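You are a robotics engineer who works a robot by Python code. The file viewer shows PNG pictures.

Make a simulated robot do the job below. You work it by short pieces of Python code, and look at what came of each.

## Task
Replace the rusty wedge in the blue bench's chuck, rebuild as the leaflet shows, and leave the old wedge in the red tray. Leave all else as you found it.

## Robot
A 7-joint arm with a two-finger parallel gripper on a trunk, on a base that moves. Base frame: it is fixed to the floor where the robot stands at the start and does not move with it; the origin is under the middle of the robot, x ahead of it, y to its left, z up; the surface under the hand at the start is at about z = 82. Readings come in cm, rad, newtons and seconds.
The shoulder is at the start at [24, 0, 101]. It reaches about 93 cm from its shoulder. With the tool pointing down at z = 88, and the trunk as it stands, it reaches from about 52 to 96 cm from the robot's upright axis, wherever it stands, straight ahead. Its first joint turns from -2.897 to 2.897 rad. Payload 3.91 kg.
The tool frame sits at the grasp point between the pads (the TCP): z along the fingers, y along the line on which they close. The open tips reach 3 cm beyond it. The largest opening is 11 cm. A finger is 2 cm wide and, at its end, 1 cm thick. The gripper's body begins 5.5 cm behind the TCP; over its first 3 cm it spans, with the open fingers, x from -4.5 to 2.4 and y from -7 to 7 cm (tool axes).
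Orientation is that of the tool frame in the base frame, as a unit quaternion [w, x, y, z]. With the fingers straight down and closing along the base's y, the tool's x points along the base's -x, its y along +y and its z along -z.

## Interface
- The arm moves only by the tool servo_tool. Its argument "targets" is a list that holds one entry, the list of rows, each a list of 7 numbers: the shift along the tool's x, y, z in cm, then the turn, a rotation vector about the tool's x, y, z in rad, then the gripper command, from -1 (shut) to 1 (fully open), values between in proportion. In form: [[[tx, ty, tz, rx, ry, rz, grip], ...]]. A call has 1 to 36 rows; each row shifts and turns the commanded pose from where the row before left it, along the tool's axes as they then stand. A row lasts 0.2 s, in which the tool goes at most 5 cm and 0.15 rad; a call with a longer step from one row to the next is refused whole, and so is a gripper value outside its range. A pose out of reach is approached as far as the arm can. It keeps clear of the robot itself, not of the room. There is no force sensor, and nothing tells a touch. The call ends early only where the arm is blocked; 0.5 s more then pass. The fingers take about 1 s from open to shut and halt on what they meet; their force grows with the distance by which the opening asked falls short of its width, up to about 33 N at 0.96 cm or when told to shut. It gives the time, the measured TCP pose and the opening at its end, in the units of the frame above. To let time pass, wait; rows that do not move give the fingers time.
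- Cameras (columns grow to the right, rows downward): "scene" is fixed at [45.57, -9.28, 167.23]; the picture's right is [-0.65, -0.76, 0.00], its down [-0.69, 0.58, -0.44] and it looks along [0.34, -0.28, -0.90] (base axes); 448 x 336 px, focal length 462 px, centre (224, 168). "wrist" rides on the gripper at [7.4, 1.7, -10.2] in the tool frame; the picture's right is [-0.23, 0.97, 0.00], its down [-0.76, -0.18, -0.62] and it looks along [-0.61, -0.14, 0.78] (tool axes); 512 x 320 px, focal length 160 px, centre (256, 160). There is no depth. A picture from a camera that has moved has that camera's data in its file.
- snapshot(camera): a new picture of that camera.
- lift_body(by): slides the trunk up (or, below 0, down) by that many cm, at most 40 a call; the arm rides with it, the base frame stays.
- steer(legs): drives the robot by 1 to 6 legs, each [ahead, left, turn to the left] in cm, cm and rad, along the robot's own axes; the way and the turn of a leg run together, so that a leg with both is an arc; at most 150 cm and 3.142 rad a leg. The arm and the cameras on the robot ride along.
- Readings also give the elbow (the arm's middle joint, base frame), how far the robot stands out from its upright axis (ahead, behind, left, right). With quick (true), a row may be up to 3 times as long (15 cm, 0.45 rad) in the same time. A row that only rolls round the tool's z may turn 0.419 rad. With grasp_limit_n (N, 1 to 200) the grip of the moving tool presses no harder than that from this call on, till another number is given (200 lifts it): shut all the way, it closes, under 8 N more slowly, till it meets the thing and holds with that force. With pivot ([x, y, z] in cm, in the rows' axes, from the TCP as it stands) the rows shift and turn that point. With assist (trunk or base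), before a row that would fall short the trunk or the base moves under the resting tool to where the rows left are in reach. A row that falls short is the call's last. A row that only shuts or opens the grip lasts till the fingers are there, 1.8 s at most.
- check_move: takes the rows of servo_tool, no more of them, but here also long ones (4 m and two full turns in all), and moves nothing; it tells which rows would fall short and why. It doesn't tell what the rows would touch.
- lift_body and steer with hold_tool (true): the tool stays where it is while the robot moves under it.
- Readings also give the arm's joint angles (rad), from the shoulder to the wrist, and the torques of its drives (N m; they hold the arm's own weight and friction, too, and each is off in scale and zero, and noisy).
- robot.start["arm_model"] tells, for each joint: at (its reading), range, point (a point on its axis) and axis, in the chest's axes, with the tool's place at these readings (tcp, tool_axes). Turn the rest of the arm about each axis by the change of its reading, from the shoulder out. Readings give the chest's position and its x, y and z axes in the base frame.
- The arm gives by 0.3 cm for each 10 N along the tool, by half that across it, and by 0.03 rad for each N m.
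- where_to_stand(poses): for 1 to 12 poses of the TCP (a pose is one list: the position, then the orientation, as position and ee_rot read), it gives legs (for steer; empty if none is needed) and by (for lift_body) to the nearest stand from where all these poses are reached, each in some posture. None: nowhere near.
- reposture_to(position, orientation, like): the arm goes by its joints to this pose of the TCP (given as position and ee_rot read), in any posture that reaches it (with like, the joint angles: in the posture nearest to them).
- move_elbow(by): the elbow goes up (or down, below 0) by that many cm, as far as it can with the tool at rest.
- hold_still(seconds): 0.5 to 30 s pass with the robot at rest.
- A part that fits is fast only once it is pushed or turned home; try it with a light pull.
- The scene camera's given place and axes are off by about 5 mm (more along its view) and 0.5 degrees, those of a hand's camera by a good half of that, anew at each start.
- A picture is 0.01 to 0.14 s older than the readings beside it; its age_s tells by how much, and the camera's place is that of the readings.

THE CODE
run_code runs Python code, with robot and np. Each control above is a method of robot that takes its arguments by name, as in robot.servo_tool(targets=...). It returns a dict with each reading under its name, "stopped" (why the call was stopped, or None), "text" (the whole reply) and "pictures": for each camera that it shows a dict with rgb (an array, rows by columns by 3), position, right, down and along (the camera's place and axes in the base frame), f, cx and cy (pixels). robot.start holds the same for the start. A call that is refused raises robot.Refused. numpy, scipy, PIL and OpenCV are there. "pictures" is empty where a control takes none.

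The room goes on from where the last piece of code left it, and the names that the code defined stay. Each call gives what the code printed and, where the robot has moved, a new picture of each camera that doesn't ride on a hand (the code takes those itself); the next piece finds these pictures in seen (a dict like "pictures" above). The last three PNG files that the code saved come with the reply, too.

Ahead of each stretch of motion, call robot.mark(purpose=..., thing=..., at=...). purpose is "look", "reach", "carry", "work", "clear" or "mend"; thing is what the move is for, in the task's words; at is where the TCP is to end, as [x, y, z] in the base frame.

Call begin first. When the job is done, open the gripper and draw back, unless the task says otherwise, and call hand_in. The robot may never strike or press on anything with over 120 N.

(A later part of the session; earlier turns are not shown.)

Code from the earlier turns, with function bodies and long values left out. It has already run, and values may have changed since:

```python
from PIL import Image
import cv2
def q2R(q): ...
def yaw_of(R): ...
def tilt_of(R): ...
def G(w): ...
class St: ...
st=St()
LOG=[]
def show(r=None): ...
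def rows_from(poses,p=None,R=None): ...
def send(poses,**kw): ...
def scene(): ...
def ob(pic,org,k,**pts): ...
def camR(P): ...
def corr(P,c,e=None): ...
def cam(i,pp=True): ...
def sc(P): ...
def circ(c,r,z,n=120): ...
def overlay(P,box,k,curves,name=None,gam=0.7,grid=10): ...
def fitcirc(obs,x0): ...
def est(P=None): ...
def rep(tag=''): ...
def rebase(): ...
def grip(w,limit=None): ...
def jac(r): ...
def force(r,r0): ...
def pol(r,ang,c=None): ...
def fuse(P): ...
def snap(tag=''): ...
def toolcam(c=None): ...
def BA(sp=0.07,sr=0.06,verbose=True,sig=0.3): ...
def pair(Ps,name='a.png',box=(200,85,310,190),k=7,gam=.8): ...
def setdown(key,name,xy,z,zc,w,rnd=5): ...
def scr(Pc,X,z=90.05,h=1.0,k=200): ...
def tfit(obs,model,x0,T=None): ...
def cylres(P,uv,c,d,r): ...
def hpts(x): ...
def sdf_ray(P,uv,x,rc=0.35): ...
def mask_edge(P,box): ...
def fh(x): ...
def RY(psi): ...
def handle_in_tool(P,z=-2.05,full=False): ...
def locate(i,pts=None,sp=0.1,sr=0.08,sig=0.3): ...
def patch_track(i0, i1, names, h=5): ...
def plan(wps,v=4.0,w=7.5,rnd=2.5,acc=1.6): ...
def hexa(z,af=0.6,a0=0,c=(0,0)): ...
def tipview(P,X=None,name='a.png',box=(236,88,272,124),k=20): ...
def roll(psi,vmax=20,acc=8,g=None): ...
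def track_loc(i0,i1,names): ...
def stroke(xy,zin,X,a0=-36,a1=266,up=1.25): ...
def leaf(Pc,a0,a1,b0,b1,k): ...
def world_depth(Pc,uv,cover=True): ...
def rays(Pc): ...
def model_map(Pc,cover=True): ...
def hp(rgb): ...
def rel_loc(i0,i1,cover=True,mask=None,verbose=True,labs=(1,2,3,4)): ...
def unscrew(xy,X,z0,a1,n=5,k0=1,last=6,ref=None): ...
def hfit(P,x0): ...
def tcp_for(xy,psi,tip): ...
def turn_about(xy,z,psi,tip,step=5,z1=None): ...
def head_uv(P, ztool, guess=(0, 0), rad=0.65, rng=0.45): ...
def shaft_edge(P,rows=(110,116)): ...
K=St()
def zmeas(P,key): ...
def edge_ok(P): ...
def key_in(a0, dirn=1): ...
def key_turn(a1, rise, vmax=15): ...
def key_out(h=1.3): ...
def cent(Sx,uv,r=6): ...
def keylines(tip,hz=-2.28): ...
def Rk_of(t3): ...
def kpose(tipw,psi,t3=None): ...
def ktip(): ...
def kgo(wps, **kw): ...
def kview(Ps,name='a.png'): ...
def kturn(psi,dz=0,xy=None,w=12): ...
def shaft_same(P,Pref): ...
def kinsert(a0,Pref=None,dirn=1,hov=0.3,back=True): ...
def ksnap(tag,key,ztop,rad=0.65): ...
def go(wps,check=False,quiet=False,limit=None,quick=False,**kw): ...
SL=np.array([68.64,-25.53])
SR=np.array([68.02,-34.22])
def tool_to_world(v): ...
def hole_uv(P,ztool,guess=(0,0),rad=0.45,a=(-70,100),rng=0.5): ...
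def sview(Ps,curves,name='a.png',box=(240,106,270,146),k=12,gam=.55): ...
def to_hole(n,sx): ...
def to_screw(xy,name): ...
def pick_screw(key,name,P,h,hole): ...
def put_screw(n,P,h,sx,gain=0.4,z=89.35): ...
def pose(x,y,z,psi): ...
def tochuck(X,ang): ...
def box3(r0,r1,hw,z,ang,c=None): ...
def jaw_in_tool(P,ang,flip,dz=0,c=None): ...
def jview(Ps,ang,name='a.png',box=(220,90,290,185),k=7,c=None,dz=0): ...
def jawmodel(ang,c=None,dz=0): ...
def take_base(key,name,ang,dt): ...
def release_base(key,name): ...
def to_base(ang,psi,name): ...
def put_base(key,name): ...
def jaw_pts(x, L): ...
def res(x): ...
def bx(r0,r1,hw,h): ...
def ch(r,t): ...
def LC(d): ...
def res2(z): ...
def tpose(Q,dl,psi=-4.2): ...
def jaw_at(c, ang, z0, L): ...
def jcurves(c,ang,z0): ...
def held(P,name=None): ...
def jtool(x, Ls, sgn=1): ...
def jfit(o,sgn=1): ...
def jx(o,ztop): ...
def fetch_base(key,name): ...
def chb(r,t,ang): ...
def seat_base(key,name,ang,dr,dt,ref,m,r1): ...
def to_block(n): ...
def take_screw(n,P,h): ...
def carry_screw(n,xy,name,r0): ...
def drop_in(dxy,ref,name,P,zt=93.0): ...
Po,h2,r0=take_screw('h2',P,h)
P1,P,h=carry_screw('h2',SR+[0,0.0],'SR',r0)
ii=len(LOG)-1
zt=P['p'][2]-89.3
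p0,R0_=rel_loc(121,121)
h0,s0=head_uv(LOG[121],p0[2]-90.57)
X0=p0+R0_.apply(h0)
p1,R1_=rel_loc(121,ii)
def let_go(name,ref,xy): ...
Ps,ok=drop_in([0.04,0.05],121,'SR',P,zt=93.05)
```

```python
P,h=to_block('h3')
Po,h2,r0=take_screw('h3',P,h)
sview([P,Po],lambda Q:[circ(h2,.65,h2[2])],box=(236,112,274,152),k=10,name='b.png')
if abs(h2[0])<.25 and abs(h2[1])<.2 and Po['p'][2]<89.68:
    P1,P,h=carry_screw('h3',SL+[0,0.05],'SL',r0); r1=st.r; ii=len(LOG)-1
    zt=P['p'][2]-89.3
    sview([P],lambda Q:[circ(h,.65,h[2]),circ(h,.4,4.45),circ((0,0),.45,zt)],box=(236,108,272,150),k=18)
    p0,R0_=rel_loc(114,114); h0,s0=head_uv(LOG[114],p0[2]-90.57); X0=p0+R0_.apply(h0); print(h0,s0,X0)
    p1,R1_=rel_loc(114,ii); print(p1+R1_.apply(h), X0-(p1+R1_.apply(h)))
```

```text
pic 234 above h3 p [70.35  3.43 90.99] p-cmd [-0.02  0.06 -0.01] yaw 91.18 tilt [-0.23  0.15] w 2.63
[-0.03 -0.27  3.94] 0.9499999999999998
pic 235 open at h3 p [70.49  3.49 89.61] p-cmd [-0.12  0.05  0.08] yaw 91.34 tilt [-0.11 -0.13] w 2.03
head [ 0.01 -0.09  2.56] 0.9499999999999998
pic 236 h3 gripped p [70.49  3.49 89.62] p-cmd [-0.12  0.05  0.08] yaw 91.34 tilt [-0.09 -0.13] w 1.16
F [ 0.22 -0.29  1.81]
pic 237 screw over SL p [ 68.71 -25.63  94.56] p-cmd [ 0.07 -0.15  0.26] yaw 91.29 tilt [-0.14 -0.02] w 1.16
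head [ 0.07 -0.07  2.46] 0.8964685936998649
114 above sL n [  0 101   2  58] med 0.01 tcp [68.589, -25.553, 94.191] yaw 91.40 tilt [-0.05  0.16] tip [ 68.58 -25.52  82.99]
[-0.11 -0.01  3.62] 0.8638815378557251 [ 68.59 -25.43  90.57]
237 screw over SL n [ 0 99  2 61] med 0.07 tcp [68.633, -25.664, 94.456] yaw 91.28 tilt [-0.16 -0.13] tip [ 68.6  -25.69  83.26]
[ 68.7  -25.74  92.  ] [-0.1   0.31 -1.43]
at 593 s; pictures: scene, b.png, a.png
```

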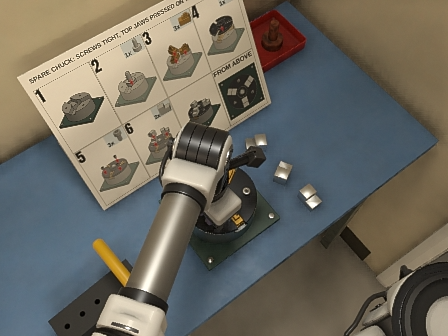

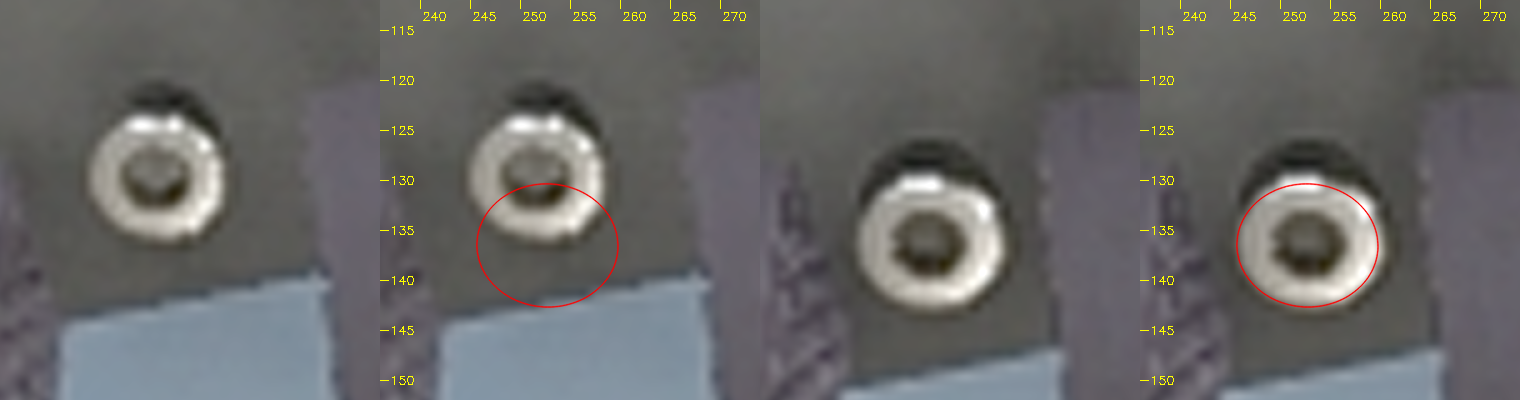

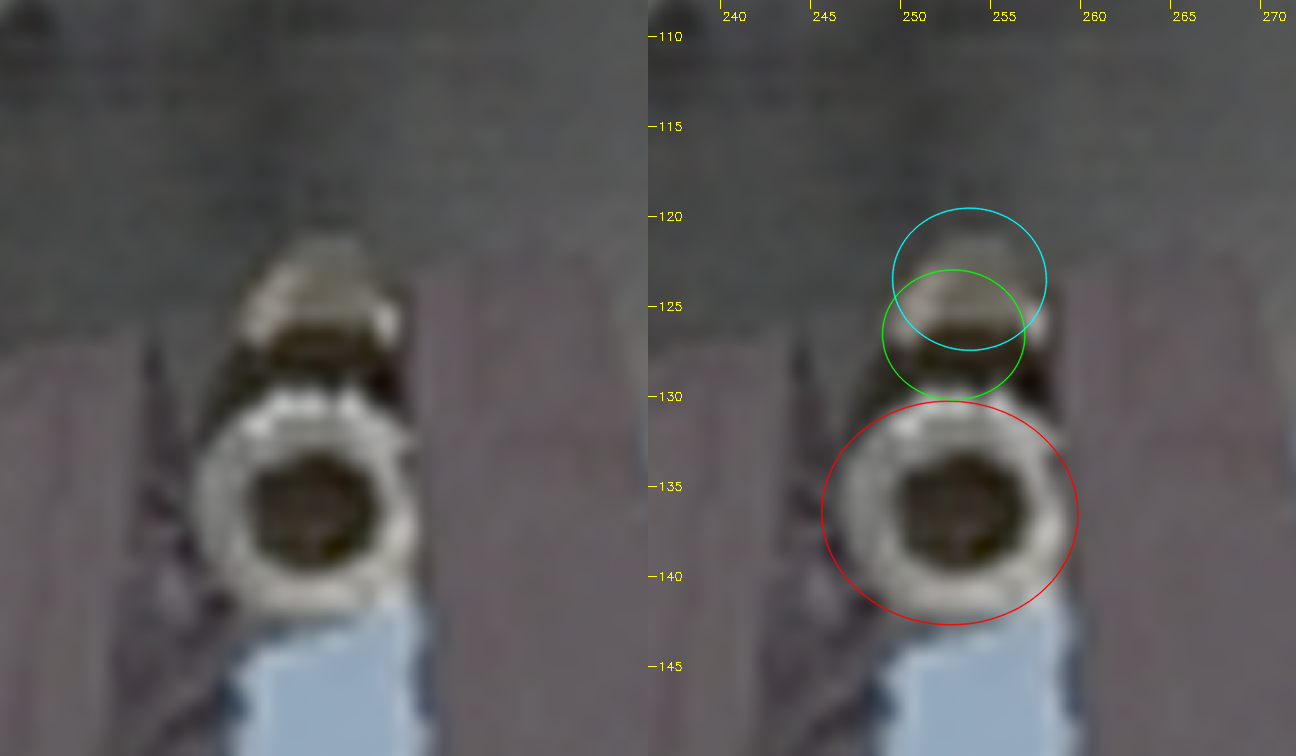

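```python
Ps,ok=drop_in([-0.07,0.18],114,'SL',P,zt=93.25)
sview(Ps,lambda Q:[circ((0.02,0),.65,2.56)],box=(236,108,272,150),k=11)
if ok and Ps[-1]['pv'][2]<93.42: let_go('SL',114,SL)
print(vars(K) if hasattr(K,'__dict__') else K)
```

```text
pic 238 entering SL p [ 68.56 -25.4   93.31] p-cmd [-0.01 -0.1   0.12] yaw 91.24 tilt [-0.1  -0.03] w 1.16
[-0.03  0.36 -1.23]
238 entering SL n [  0 105   2  63] med 0.08 tcp [68.475, -25.268, 93.168] yaw 91.13 tilt [-0.08 -0.2 ] tip [ 68.46 -25.31  81.97]
pic 239 in SL p [ 68.55 -25.47  93.05] p-cmd [-0.02 -0.17  0.14] yaw 91.30 tilt [ 0.05 -0.17] w 1.16
[ 2.48 -2.63  0.92]
239 in SL n [ 0 96  1 58] med 0.08 tcp [68.554, -25.287, 93.002] yaw 91.14 tilt [-0.1  -0.25] tip [ 68.53 -25.34  81.8 ]
pic 240 released SL p [ 68.47 -25.29  92.94] p-cmd [-0.1   0.01  0.03] yaw 91.26 tilt [ 0.08 -0.12] w 2.56
240 released SL n [  0 100   2  60] med 0.07 tcp [68.474, -25.183, 92.876] yaw 91.13 tilt [-0.01 -0.3 ] tip [ 68.47 -25.24  81.68]
head [ 0.13 -0.11  2.31] 0.9499999999999998 [ 68.59 -25.32  90.57]
{'len': 10.57, 'tip': array([-0.08,  0.13]), 'zin': np.float64(100.89640273175834), 'xy': array([ 75.9 , -30.36]), 'ref': {('a', -26): 86, ('b', 14): 87}, 'r1': {'stopped': None, 'text': "time: 302.9\nposition: [75.83, -30.61, 101.8]\nee_rot: [-0.011, 0.225, 0.974, -0.036]\ngripper_width: 1.82\njoint angles: [-0.154, 1.7, 1.408, 1.312, 1.428, 1.714, 2.407]\njoint torques: [0.03, 17.96, -8.37, -0.18, 0.01, -0.15, 0.07]\nelbow: [59.86, 2.08, 115.18]\njoints allow a turn about the tool's z of: [0.524, -5.585]\ntrunk travel left (down, up): [-61.5, 6.7]\nrobot x, y, heading: [-0.26, 0.02, 0.002]\nstands out: [81.4, 34.0, 34.0, 36.3]\nchest position: [13.99, 0.03, 109.96]\nchest axes: [[1.0, 0.0, 0.0], [0.0, 1.0, 0.0], [0.0, 0.0, 1.0]]", 'time': 302.9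, 'position': [75.83, -30.61, 101.8], 'ee_rot': [-0.011, 0.225, 0.974, -0.036], 'gripper_width': 1.82, 'joint angles': [-0.154, 1.7, 1.408, 1.312, 1.428, 1.714, 2.407], 'joint torques': [0.03, 17.96, -8.37, -0.18, 0.01, -0.15, 0.07], 'elbow': [59.86, 2.08, 115.18], "joints allow a turn about the tool's z of": [0.524, -5.585], 'trunk travel left (down, up)': [-61.5, 6.7], 'robot x, y, heading': [-0.26, 0.02, 0.002], 'stands out': [81.4, 34.0, 34.0, 36.3], 'chest position': [13.99, 0.03, 109.96], 'chest axes': [[1.0, 0.0, 0.0], [0.0, 1.0, 0.0], [0.0, 0.0, 1.0]], 'pictures': {}}, 'dz': 0.0, 't3': array([-0.1,  0.9, 10.9]), 'hz': -2.28, 'ztop': np.float64(90.61040273175834), 'c': array([ 75.92, -30.33]), 'zo': np.float64(0.18754192371130785)}
at 596 s; pictures: scene, a.png, b.png
```

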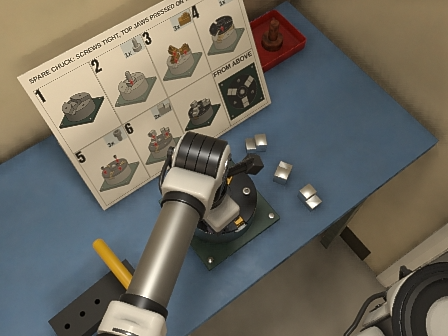

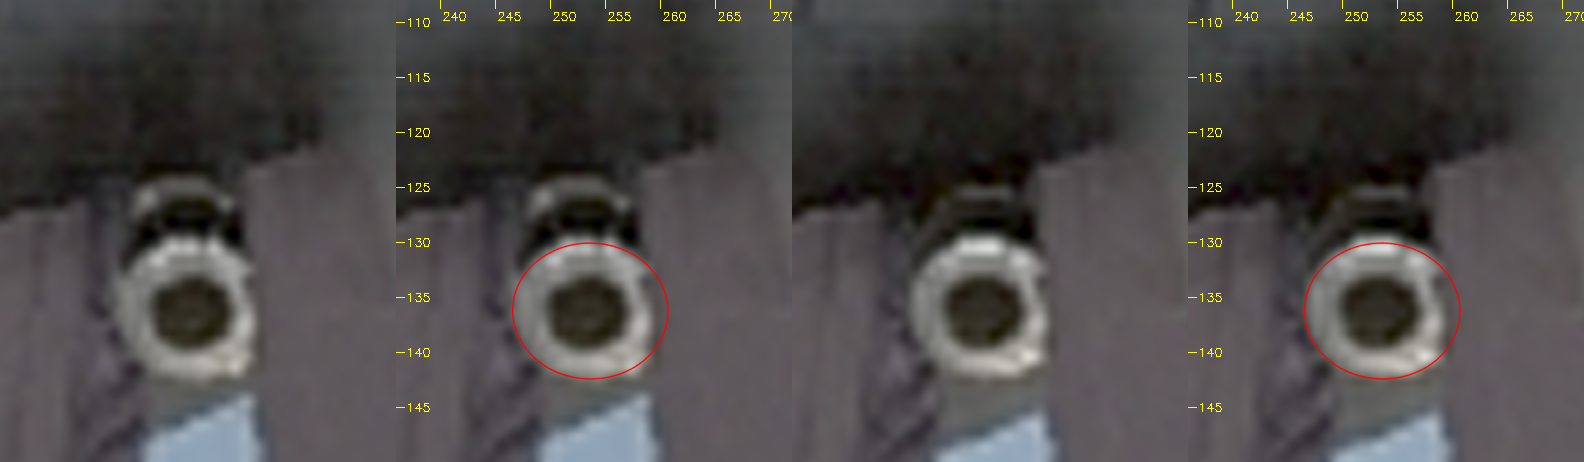

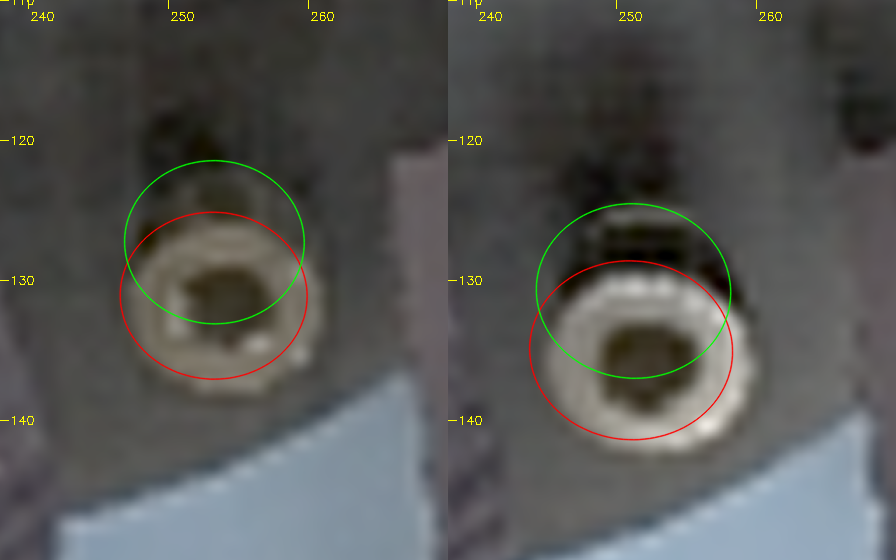

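```python
K.t3=np.array([-0.08,0.93,10.9]); K.hz=-2.28
pk,Rk=kpose([70.69,-8.47,82.17],181.25); print(pk,LOG[112]['cmd'],LOG[112]['p'],LOG[113]['p'])
tipk=np.array([70.56,-8.60,82.45])
robot.mark(purpose='reach',thing='hex key',at=[*kpose(tipk,181.25)[0]])
t0=ktip()
kgo([(*t0[:2],t0[2]+4,100,G(3.2),2),(70,-16,92.5,150,G(4.2)),(*tipk[:2],92.0,181.25,G(4.2)),(*tipk[:2],86,181.25,G(4.0),1.5),(*tipk,181.25,G(3.4),.7)],rnd=[2,4,2,.5],w=7.5,acc=1.2); show(); r0=st.r
P=snap('at key'); ik=len(LOG)-1
rel_loc(113,113); rel_loc(113,ik)
pair([LOG[113],P],box=(180,20,330,190),k=5,gam=.7)
```

```text
[70.69 -8.34 93.11] [70.69 -8.35 93.11] [70.54 -8.44 93.37] [70.57 -8.41 93.35]
t 601.9 pos [70.43 -8.68 93.37] d [-0.13 -0.21 -0.02] yaw -178.51 tilt [0.06 3.9 ] w 3.85 stop None
   q [-1.6   1.8   1.59  2.13  1.44  1.47 -0.55] tau [-0.27 12.78 -8.49 -0.79  0.07  0.01 -0.01] elb [37.77, 4.83, 118.24] chest [25.21, -30.59, 109.87]
pic 241 at key p [70.54 -8.62 93.41] p-cmd [-0.02 -0.15  0.02] yaw -178.52 tilt [0.04 4.05] w 3.85
113 key released n [ 0  0 16 53  5] med 0.01 tcp [70.573, -8.411, 93.344] yaw -178.52 tilt [0.31 4.09] tip [70.63 -7.61 82.17]
241 at key n [ 0  0 16 50  4] med 0.33 tcp [70.509, -8.67, 93.382] yaw -178.62 tilt [0.01 4.02] tip [70.51 -7.88 82.21]
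at 602 s; pictures: scene, a.png
```

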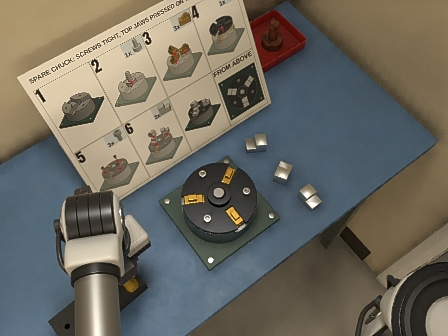

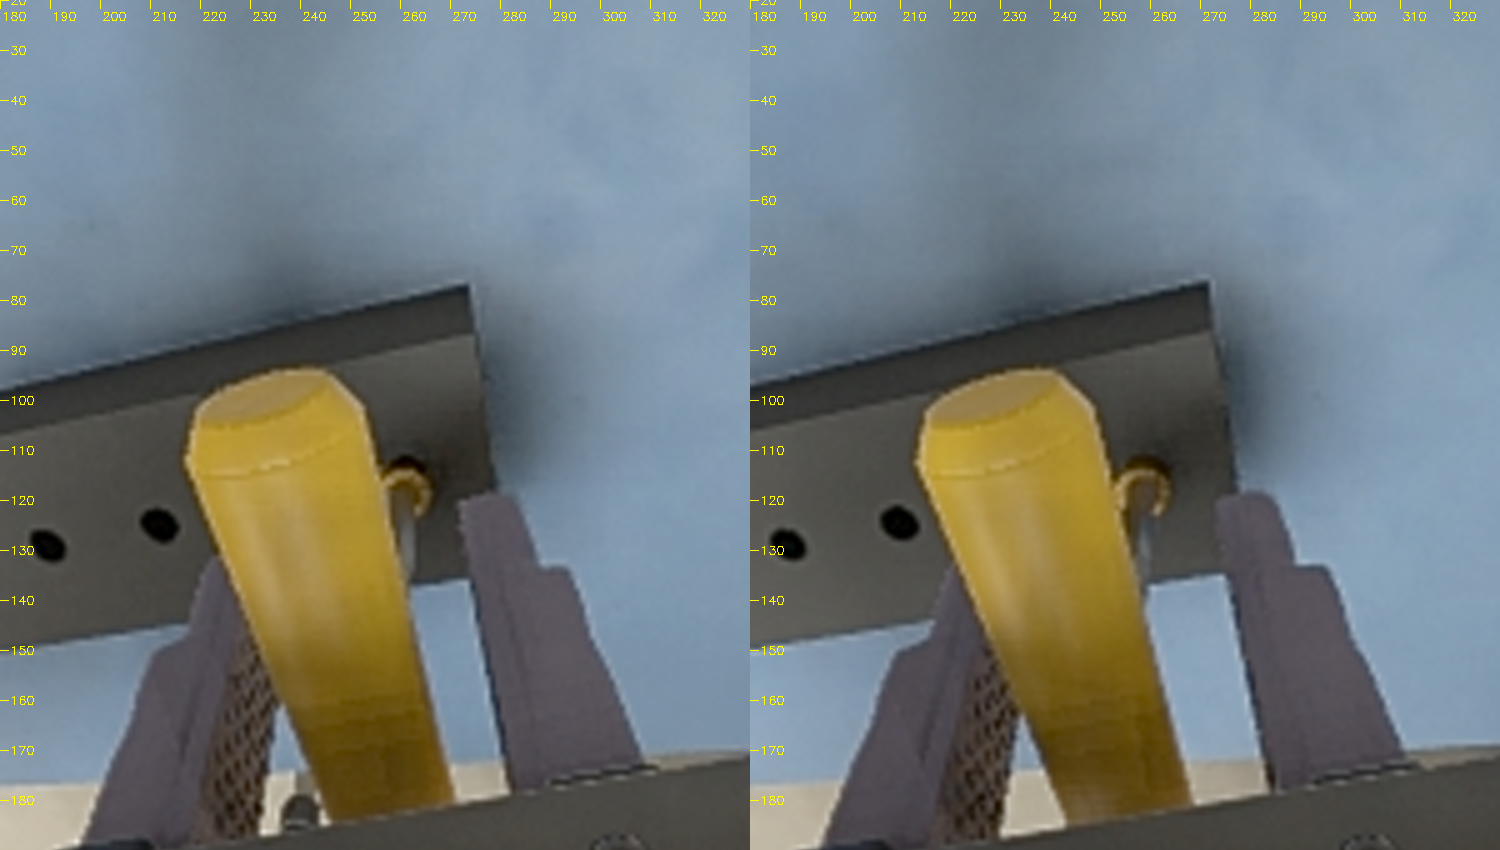

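```python
t=ktip(); kgo([(t[0],t[1]+0.13,t[2],181.25,G(2.6))],v=.3,acc=.5); grip(None); P1=snap('key gripped'); print(force(st.r,r0))
robot.mark(purpose='carry',thing='hex key',at=[*SL,101.5])
t=ktip(); kgo([(*t[:2],88.2,181.25,-1)],v=.9,acc=.4); P2=snap('key lifted'); print(force(st.r,r0))
pair([LOG[112],P1,P2],box=(205,80,290,180),k=6,gam=.7)
kview([LOG[107],LOG[108],P2],'b.png')
```

```text
pic 242 key gripped p [70.47 -8.47 93.37] p-cmd [-0.09 -0.13 -0.02] yaw -178.62 tilt [0.01 3.81] w 1.79
[ 0.21 -0.49  1.62]
pic 243 key lifted p [70.43 -8.38 99.22] p-cmd [-0.13 -0.04  0.08] yaw -178.58 tilt [0.08 3.88] w 1.79
[-0.12 -0.24 -0.56]
at 606 s; pictures: scene, a.png, b.png
```

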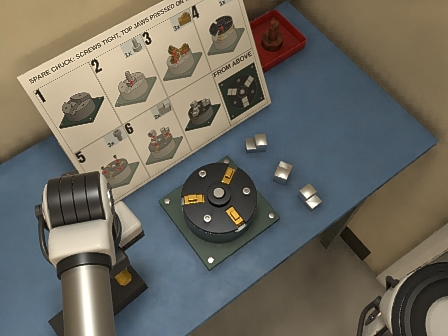

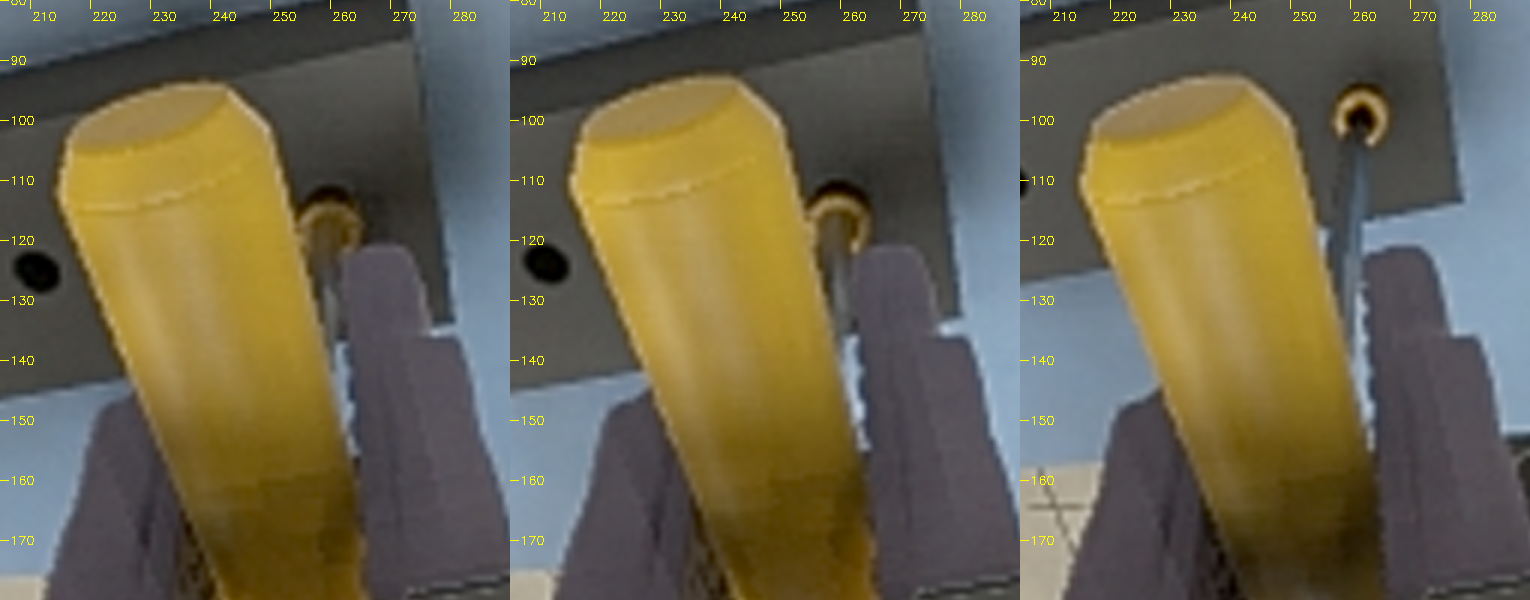

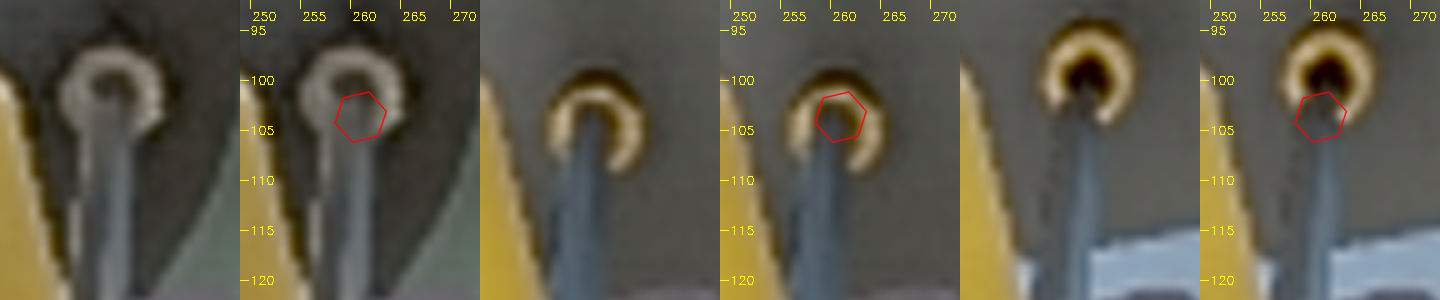

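```python
K.t3=np.array([0.03,1.0,10.9]); K.ref={}
K.c=np.array([68.6,-25.45]); K.ztop=90.6
t=ktip()
wps=[(*t[:2],93.0,190,-1,2),(*K.c,93.2,268,-1),(*K.c,91.0,268,-1,.6)]
kgo(wps,rnd=[3,1.2],w=9,v=3,acc=1.0); show(); r1=st.r
P=ksnap('hover',None,K.ztop)
kview([P])
Image.fromarray(cv2.resize(P['rgb'],None,fx=2,fy=2,interpolation=cv2.INTER_CUBIC)).save('b.png')
```

```text
t 609.8 pos [ 68.23 -25.41 102.03] d [-0.19  0.07  0.09] yaw -91.86 tilt [-4.37 -0.09] w 1.79 stop None
   q [-1.35  1.91  1.33  2.25  1.1   1.58 -2.48] tau [-0.23 10.74 -7.7  -2.82  0.02  0.    0.02] elb [46.14, 1.65, 122.52] chest [25.43, -30.6, 109.79]
pic 244 hover p [ 68.28 -25.44 102.07] p-cmd [-0.14  0.04  0.12] yaw -91.83 tilt [-4.45  0.04] w 1.79
  tip [ 68.43 -25.43  91.12] above 0.52 head [ 68.48 -25.41  90.6 ] head-tip [0.05 0.03] score 0.94
at 610 s; pictures: scene, a.png, b.png
```

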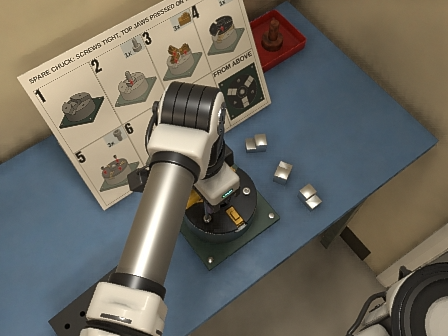

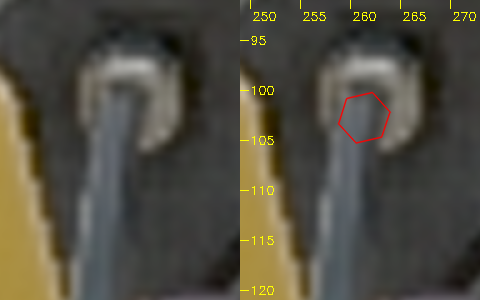

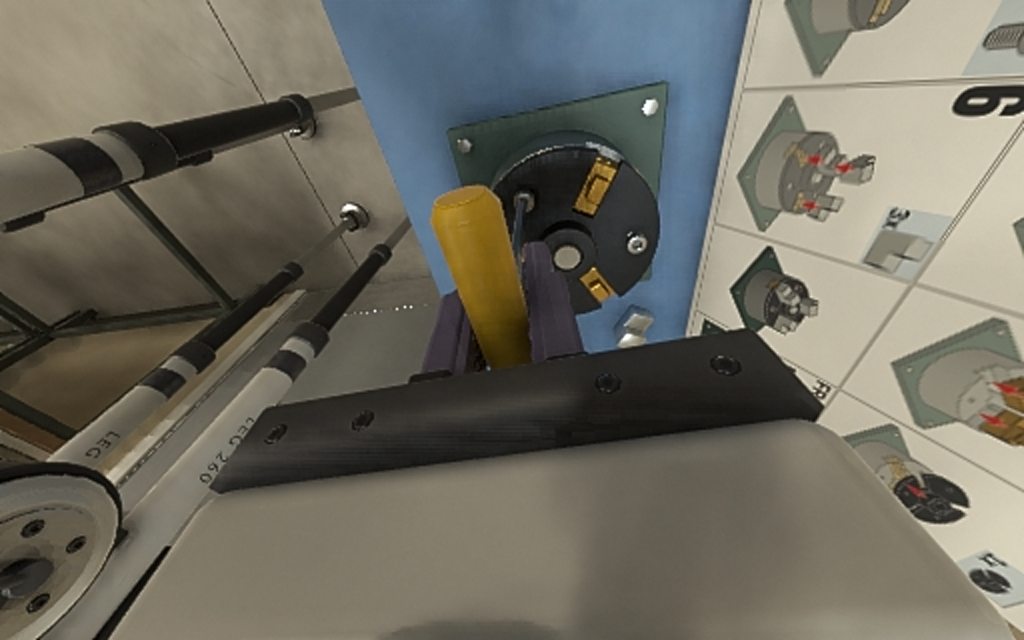

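```python
K.t3=np.array([0.07,0.96,10.9])
def tau7(): return st.r['joint torques'][6]
def kstat(tag,r1=None):
    P=ksnap(tag,None,K.ztop); lag=(yaw_of(P['Rc'])-st.psi+180)%360-180
    print('  tau7',tau7(),'lag %.2f'%lag,'F',force(st.r,r1) if r1 else '', 'cmdtip',ktip()); return P
robot.mark(purpose='work',thing='left cover screw',at=[*kpose([*K.c,90.2],268)[0]])
t=ktip(); xy=t[:2]+[0.08,0.0]
kgo([(*xy,t[2]-0.52-0.42,268,-1)],v=0.25,acc=.3); Pa=kstat('in?',r1)
kturn(205,0,w=6); Pb=kstat('searched',r1)
kview([P,Pa,Pb])
```

```text
pic 245 in? p [ 68.46 -25.58 101.31] p-cmd [-0.   -0.13  0.31] yaw -91.81 tilt [-4.13 -0.41] w 1.79
  tip [ 68.64 -25.62  90.37] above -0.23 head [ 68.59 -25.57  90.6 ] head-tip [-0.05  0.05] score 0.95
  tau7 0.04 lag 0.19 F [-0.89  0.75  5.46] cmdtip [ 68.64 -25.41  90.06]
pic 246 searched p [ 68.47 -25.39 101.23] p-cmd [-0.09 -0.09  0.22] yaw -154.94 tilt [-1.73  3.52] w 1.79
  tip [ 68.6  -25.56  90.29] above -0.31 head [ 68.54 -25.53  90.6 ] head-tip [-0.07  0.02] score 0.81
  tau7 0.0 lag 0.06 F [-0.06 -0.01  6.79] cmdtip [ 68.64 -25.41  90.06]
at 614 s; pictures: scene, a.png
```

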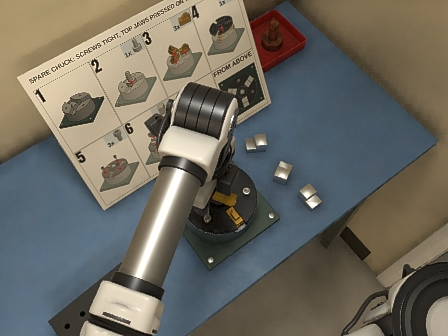

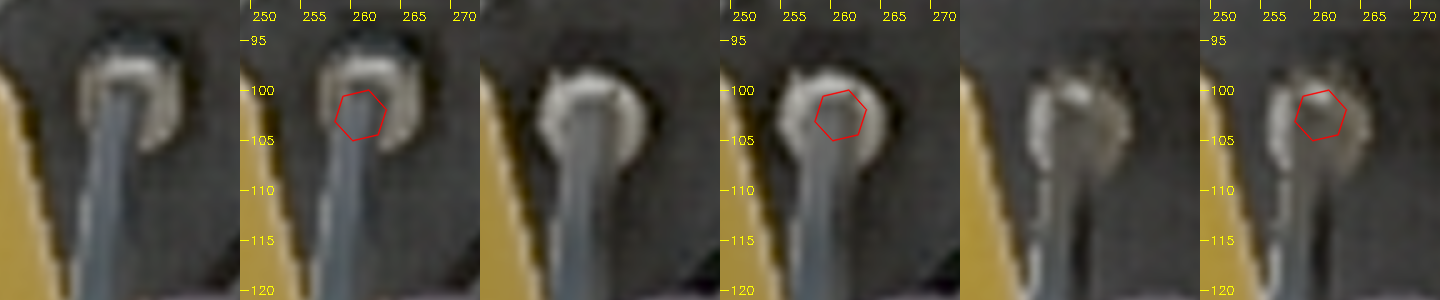

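```python
kturn(-32,-0.02,xy=ktip()[:2]+[-0.03,-0.06],w=13); Pc=kstat('stroke end 1',r1); show()
kview([Pb,Pc])
```

```text
pic 247 stroke end 1 p [ 68.59 -25.66 101.23] p-cmd [ 0.06 -0.01  0.25] yaw -31.89 tilt [-1.77 -4.01] w 1.81
  tip [ 68.7  -25.57  90.29] above -0.31 head [ 68.6  -25.52  90.6 ] head-tip [-0.1   0.05] score 0.92
  tau7 0.04 lag 0.11 F [0.75 0.98 5.63] cmdtip [ 68.61 -25.47  90.04]
t 618.8 pos [ 68.59 -25.65 101.15] d [ 0.06 -0.    0.17] yaw -31.80 tilt [-1.74 -4.03] w 1.81 stop None
   q [-1.32  1.64  1.25  2.29  1.24  1.73  2.69] tau [-0.01 10.69 -6.18 -1.   -0.05 -0.05  0.04] elb [47.34, 3.29, 113.31] chest [25.29, -30.5, 110.12]
at 619 s; pictures: scene, a.png
```

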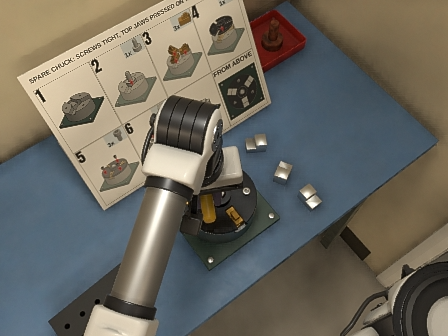

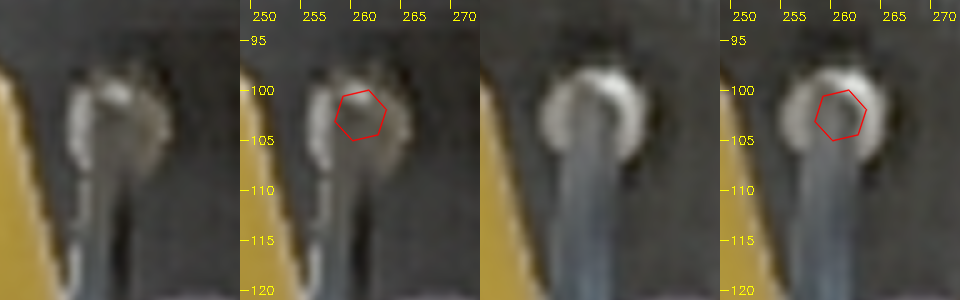

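```python
K.ref={'a':245,'b':247}; K.hov=LOG[244]
def shaftok(P,Q):
    a=P['rgb'][106:122,256:265].astype(float).mean(2); b=Q['rgb'][106:122,256:265].astype(float).mean(2)
    a-=a.mean(); b-=b.mean(); return (a*b).sum()/np.sqrt((a*a).sum()*(b*b).sum())
def kst(tag,key,r1=None):
    P=ksnap(tag,key,K.ztop); lag=(yaw_of(P['Rc'])-st.psi+180)%360-180
    print('  tau7',tau7(),'lag %.2f'%lag,'F',force(st.r,r1) if r1 else '', 'cmdtip',ktip()); return P
def reinsert(zin,a0=270):
    # zin: measured tip height at the end of the last stroke
    t=ktip(); a1=st.psi
    kgo([(*t[:2],zin+0.95,a1,-1,.6),(*K.c,zin+1.0,a0,-1)],w=17,rnd=[0.25],acc=1.4)
    r1=st.r; P=kst('hover','a'); d=(P['hw']-P['tw'])[:2]; m=shaftok(P,K.hov); print('  shaft match %.2f'%m)
    if m<0.6 or np.abs(d).max()>0.3: kview([P]); return False
    K.hov=P; K.r1=r1; t=ktip(); xy=t[:2]+0.7*d*(np.linalg.norm(d)>0.06)
    kgo([(*xy,t[2]-(P['tw'][2]-zin)-0.15,a0,-1)],v=0.35,acc=.4); P2=kst('in?','a',r1)
    return P2['tw'][2]<zin+0.17
K.c=np.array([68.62,-25.5]); K.ztop=90.6
ok=reinsert(90.29)
if ok:
    kturn(-32,-0.1,w=13); Pc=kst('stroke end 2','b',K.r1); kview(LOG[-3:])
```

```text
pic 248 hover p [ 68.37 -25.52 102.32] p-cmd [-0.08  0.02  0.09] yaw -89.78 tilt [-4.3  -0.55] w 1.81
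  tip [ 68.56 -25.54  91.36] above 0.76 head [ 68.47 -25.53  90.61] head-tip [-0.09  0.01] score 0.95
  tau7 -0.02 lag 0.22 F  cmdtip [ 68.62 -25.5   91.29]
  shaft match 0.67
pic 249 in? p [ 68.45 -25.62 101.27] p-cmd [ 0.07 -0.08  0.26] yaw -89.89 tilt [-4.07 -0.42] w 1.81
  tip [ 68.62 -25.63  90.29] above -0.31 head [ 68.59 -25.56  90.6 ] head-tip [-0.03  0.07] score 0.90
  tau7 0.04 lag 0.11 F [-0.28 -0.26  4.31] cmdtip [ 68.56 -25.49  90.07]
pic 250 stroke end 2 p [ 68.57 -25.6  101.15] p-cmd [0.1  0.07 0.24] yaw -31.92 tilt [-1.78 -4.09] w 1.81
  tip [ 68.68 -25.53  90.19] above -0.41 head [ 68.61 -25.52  90.6 ] head-tip [-0.08  0.01] score 0.95
  tau7 -0.08 lag 0.08 F [ 1.1  -2.3  -1.06] cmdtip [ 68.56 -25.49  89.97]
at 631 s; pictures: scene, a.png
```

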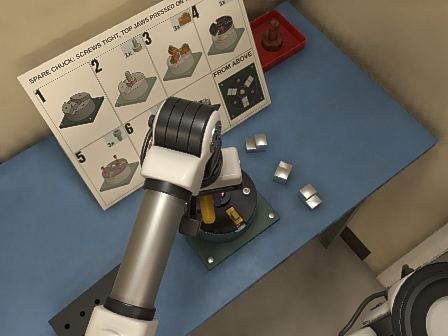

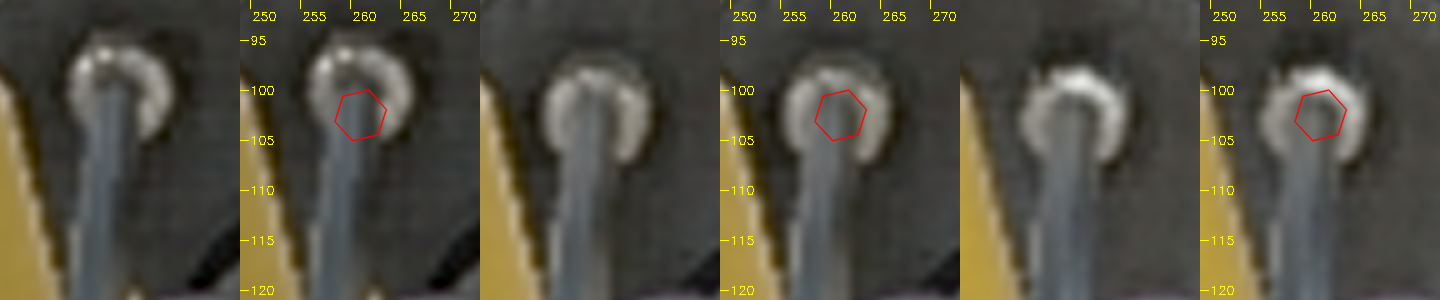

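```python
K.t3=np.array([0.06,0.91,10.9]); K.c=np.array([68.58,-25.5]); zin=90.19
for n in (3,4):
    K.ztop=zin+0.35
    ok=reinsert(zin)
    if not ok: break
    kturn(-32,-0.1,w=13); Pc=kst('stroke end %d'%n,'b',K.r1); zin=Pc['tw'][2]
kview(LOG[-3:])
```

```text
pic 251 hover p [ 68.56 -25.57 102.26] p-cmd [ 0.14 -0.03  0.13] yaw -90.00 tilt [-3.93 -0.42] w 1.81
  tip [ 68.7  -25.61  91.31] above 0.77 head [ 68.67 -25.5   90.54] head-tip [-0.03  0.11] score 0.92
  tau7 -0.01 lag 0.00 F  cmdtip [ 68.58 -25.5   91.19]
  shaft match 0.79
pic 252 in? p [ 68.52 -25.51 101.06] p-cmd [ 0.12 -0.05  0.2 ] yaw -90.03 tilt [-4.18 -0.72] w 1.81
  tip [ 68.61 -25.6   90.14] above -0.40 head [ 68.58 -25.59  90.54] head-tip [-0.03  0.01] score 0.95
  tau7 0.11 lag -0.03 F [-2.52 -1.97  3.72] cmdtip [ 68.56 -25.42  89.92]
pic 253 stroke end 3 p [ 68.51 -25.52 100.93] p-cmd [0.03 0.07 0.17] yaw -32.16 tilt [-1.35 -3.88] w 1.8
  tip [ 68.71 -25.47  90.01] above -0.53 head [ 68.49 -25.35  90.54] head-tip [-0.22  0.12] score 0.90
  tau7 -0.04 lag -0.16 F [ 1.54 -1.62  4.76] cmdtip [ 68.56 -25.42  89.82]
pic 254 hover p [ 68.55 -25.55 102.01] p-cmd [ 0.14 -0.01  0.06] yaw -89.80 tilt [-3.91 -0.41] w 1.8
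  tip [ 68.7  -25.58  91.11] above 0.75 head [ 68.55 -25.63  90.37] head-tip [-0.15 -0.05] score 0.95
  tau7 0.09 lag 0.20 F  cmdtip [ 68.58 -25.5   91.01]
  shaft match 0.59
at 648 s; pictures: scene, a.png
```

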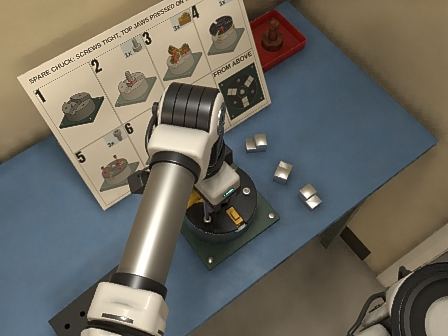

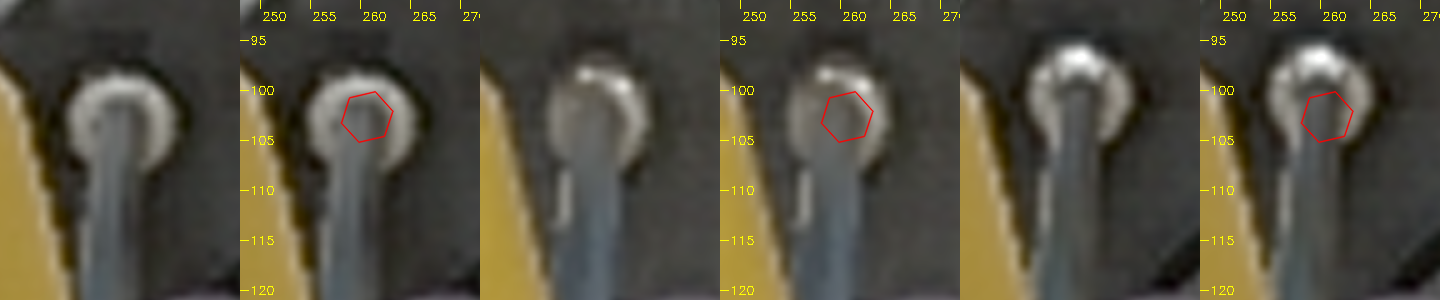

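```python
def set_in(P,zin,gain=0.7,a0=None):
    a0=st.psi if a0 is None else a0
    d=(P['hw']-P['tw'])[:2]; K.hov=P; K.r1=st.r; t=ktip(); xy=t[:2]+gain*d*(np.linalg.norm(d)>0.06)
    kgo([(*xy,t[2]-(P['tw'][2]-zin)-0.15,a0,-1)],v=0.35,acc=.4); P2=kst('in?','a',K.r1)
    return P2['tw'][2]<zin+0.17
K.t3=np.array([0.06,0.83,10.9]); P=kst('hover','a')
ok=set_in(P,zin)
if ok:
    kturn(-32,-0.1,w=13); Pc=kst('stroke end 4','b',K.r1); zin=Pc['tw'][2]; K.ztop=zin+.35
kview(LOG[-3:])
```

```text
pic 255 hover p [ 68.55 -25.55 102.01] p-cmd [ 0.14 -0.01  0.06] yaw -89.80 tilt [-3.91 -0.41] w 1.8
  tip [ 68.62 -25.58  91.11] above 0.75 head [ 68.55 -25.63  90.37] head-tip [-0.07 -0.05] score 0.95
  tau7 0.09 lag 0.20 F  cmdtip [ 68.5  -25.5   91.02]
pic 256 in? p [ 68.41 -25.49 100.95] p-cmd [0.11 0.09 0.26] yaw -90.06 tilt [-3.38 -0.62] w 1.8
  tip [ 68.57 -25.58  90.03] above -0.33 head [ 68.58 -25.49  90.36] head-tip [0.01 0.09] score 0.90
  tau7 -0.03 lag -0.06 F [ 2.12 -1.78  1.16] cmdtip [ 68.45 -25.54  89.77]
pic 257 stroke end 4 p [ 68.35 -25.68 100.89] p-cmd [-0.02  0.01  0.29] yaw -31.80 tilt [-1.3  -2.99] w 1.8
  tip [ 68.53 -25.52  89.95] above -0.42 head [ 68.49 -25.56  90.36] head-tip [-0.03 -0.04] score 0.94
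  tau7 0.07 lag 0.20 F [1.57 2.14 1.63] cmdtip [ 68.45 -25.54  89.67]
at 655 s; pictures: scene, a.png
```

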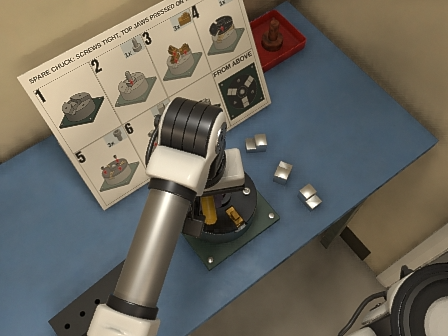

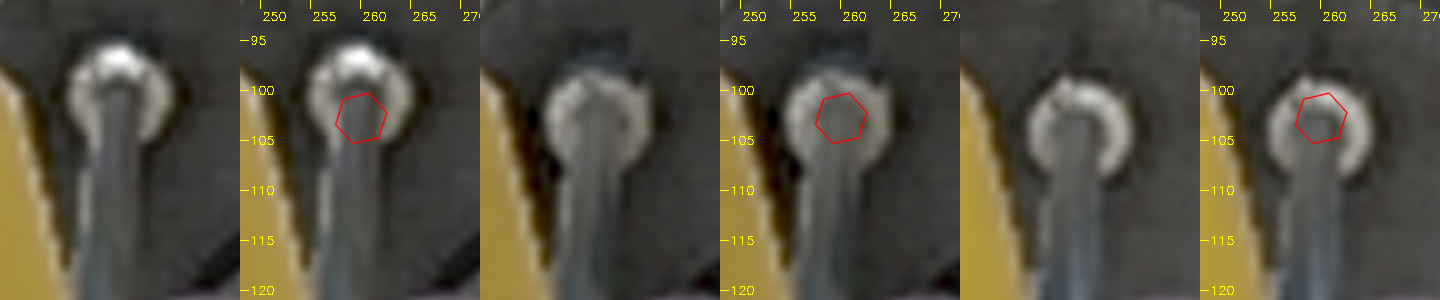

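```python
K.c=np.array([68.5,-25.53])
def reinsert(zin,a0=270):
    t=ktip(); a1=st.psi
    kgo([(*t[:2],zin+0.85,a1,-1,.6),(*K.c,zin+0.9,a0,-1)],w=17,rnd=[0.25],acc=1.4)
    P=kst('hover','a'); d=(P['hw']-P['tw'])[:2]; m=shaftok(P,K.hov); print('  shaft match %.2f'%m)
    if m<0.45 or np.abs(d).max()>0.3: kview([P]); return False
    return set_in(P,zin)
def feel(steps,lim=0.25):
    for a in steps:
        d=a-st.psi; kturn(a,d*0.125/360,w=10); R=q2R(st.r['ee_rot']); lag=(yaw_of(R)-st.psi+180)%360-180
        print('psi %.0f tau7 %.2f lag %.2f w %.2f z %.2f'%(st.psi,tau7(),lag,st.r['gripper_width'],st.r['position'][2]))
        if abs(tau7())>lim or st.r['gripper_width']>1.87 or lag>0.9: return True
    return False
ok=reinsert(zin)
if ok:
    tight=feel([130,100,70,45,20,-5,-32]); Pc=kst('stroke 5',None,K.r1)
kview(LOG[-3:])
```

```text
pic 258 hover p [ 68.26 -25.61 101.91] p-cmd [-0.09 -0.04  0.13] yaw -90.05 tilt [-3.48 -0.14] w 1.8
  tip [ 68.45 -25.57  90.95] above 0.66 head [ 68.54 -25.58  90.29] head-tip [ 0.09 -0.01] score 0.95
  tau7 -0.02 lag -0.05 F  cmdtip [ 68.5  -25.53  90.85]
  shaft match 0.63
pic 259 in? p [ 68.39 -25.54 100.84] p-cmd [-0.02  0.04  0.22] yaw -90.15 tilt [-3.52 -0.14] w 1.81
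  tip [ 68.52 -25.53  89.91] above -0.38 head [ 68.59 -25.62  90.29] head-tip [ 0.07 -0.09] score 0.95
  tau7 0.03 lag -0.15 F [0.45 0.22 0.84] cmdtip [ 68.56 -25.54  89.69]
psi 130 tau7 0.03 lag 0.04 w 1.81 z 100.74
psi 100 tau7 0.08 lag 0.07 w 1.80 z 100.76
psi 70 tau7 -0.02 lag 0.37 w 1.80 z 100.80
psi 45 tau7 0.05 lag 0.44 w 1.80 z 100.81
psi 20 tau7 0.02 lag 0.30 w 1.80 z 100.71
psi -5 tau7 0.44 lag 0.66 w 1.80 z 100.71
pic 260 stroke 5 p [ 68.57 -25.55 100.78] p-cmd [0.02 0.16 0.26] yaw -4.49 tilt [ 0.2  -3.55] w 1.8
  tip [ 68.62 -25.39  89.85] above -0.45 head [ 68.52 -25.5   90.3 ] head-tip [-0.1 -0.1] score 0.93
  tau7 0.44 lag 0.51 F [ 4.66 -1.4  -1.63] cmdtip [ 68.56 -25.54  89.59]
at 673 s; pictures: scene, a.png
```

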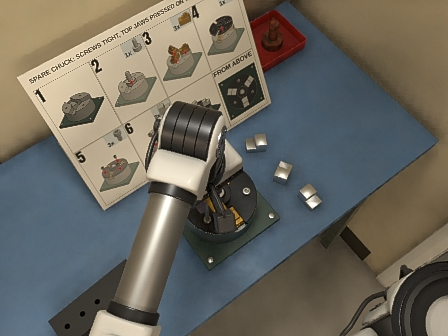

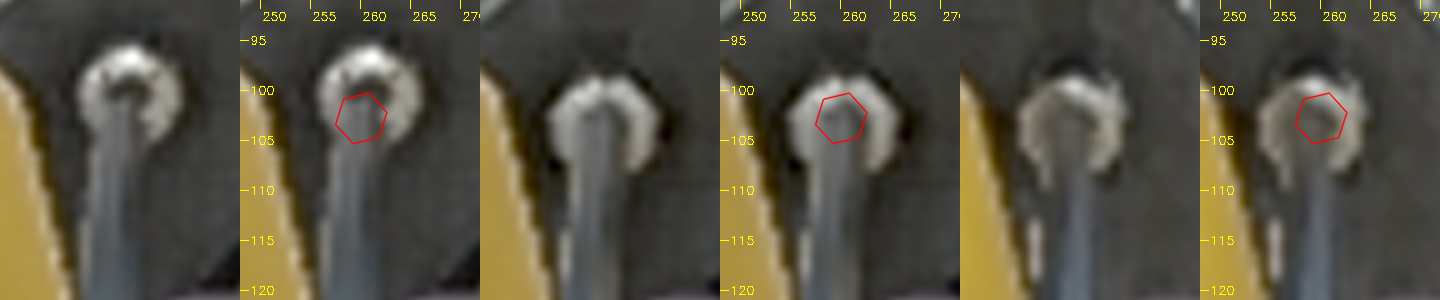

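```python
def hang(P):
    # handle direction in the hand: u of the handle's edges at two rows
    g=P['rgb'].astype(float); y=(g[...,0]-g[...,2]); out=[]
    for v in (112,135):
        r=np.clip((y[v,195:275]-20)/40,0,1); out.append(round(float((r*np.arange(195,275)).sum()/r.sum()),1))
    return out
print(hang(LOG[259]),hang(LOG[260]))
for a in (-11,-17):
    feel([a]); P=snap('tight?'); print(hang(P))
    if tau7()>1.0 or st.r['gripper_width']>1.9: break
pair([LOG[259],P],box=(205,80,290,180),k=7,gam=.7)
```

```text
[233.9, 240.5] [233.0, 238.4]
psi -11 tau7 0.57 lag 0.92 w 1.80 z 100.70
pic 261 tight? p [ 68.46 -25.64 100.8 ] p-cmd [-0.08  0.07  0.27] yaw -10.10 tilt [-0.05 -3.44] w 1.8
[232.7, 241.4]
psi -17 tau7 0.64 lag 1.14 w 1.81 z 100.70
pic 262 tight? p [ 68.52 -25.65 100.81] p-cmd [-0.01  0.06  0.3 ] yaw -15.79 tilt [-0.53 -3.35] w 1.81
[232.4, 241.1]
at 674 s; pictures: scene, a.png
```

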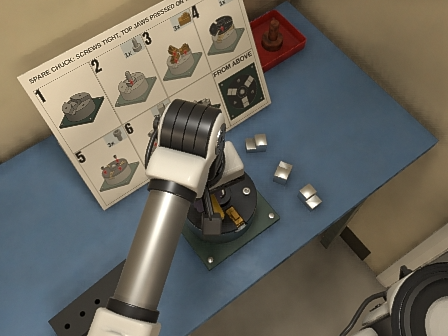

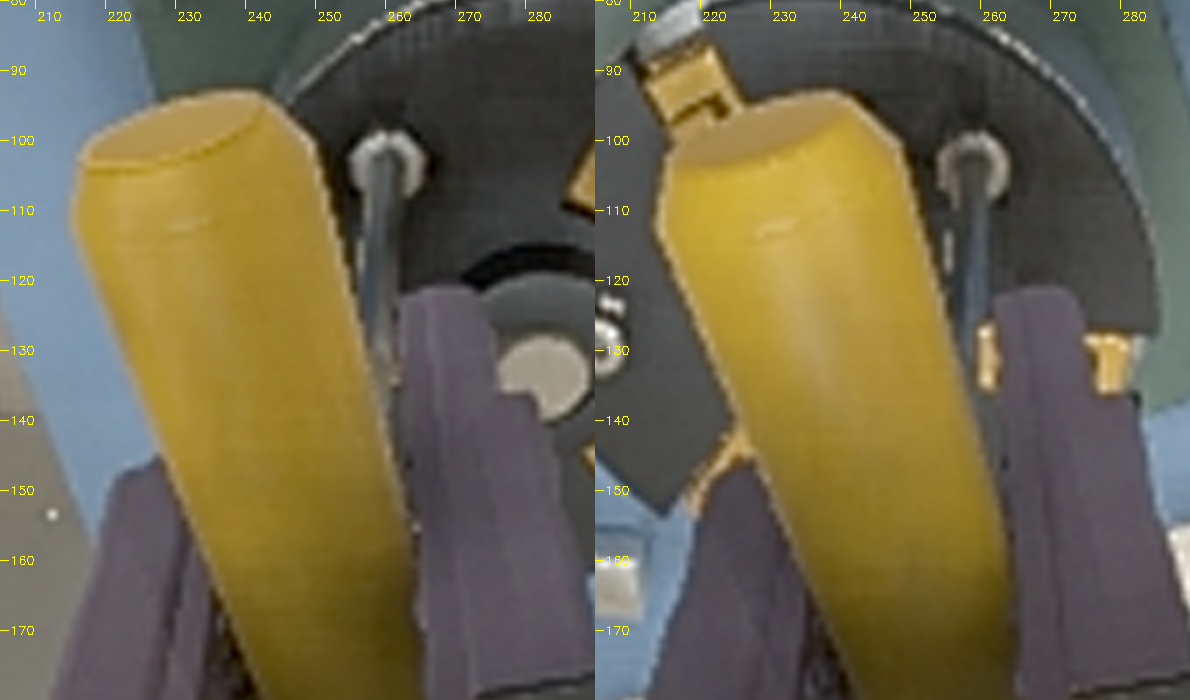

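```python
for a in (-24,-31,-38):
    feel([a]); P=snap('tight?'); print(hang(P), st.r['joint angles'][6])
    if tau7()>1.3 or st.r['gripper_width']>1.88: break
pair([LOG[259],P],box=(205,80,290,180),k=7,gam=.7)
```

```text
psi -24 tau7 0.78 lag 1.63 w 1.78 z 100.70
pic 263 tight? p [ 68.53 -25.68 100.8 ] p-cmd [0.03 0.03 0.28] yaw -22.40 tilt [-1.11 -3.12] w 1.78
[231.9, 239.7] 2.519
psi -31 tau7 0.91 lag 1.94 w 1.88 z 100.69
pic 264 tight? p [ 68.48 -25.7  100.72] p-cmd [-0.01 -0.01  0.2 ] yaw -29.12 tilt [-1.19 -3.05] w 1.88
[230.2, 238.5] 2.628
psi -38 tau7 0.91 lag 1.64 w 1.94 z 100.70
pic 265 tight? p [ 68.49 -25.7  100.79] p-cmd [ 0.01 -0.01  0.28] yaw -36.41 tilt [-1.99 -3.05] w 1.94
[227.1, 236.2] 2.751
at 677 s; pictures: scene, a.png
```

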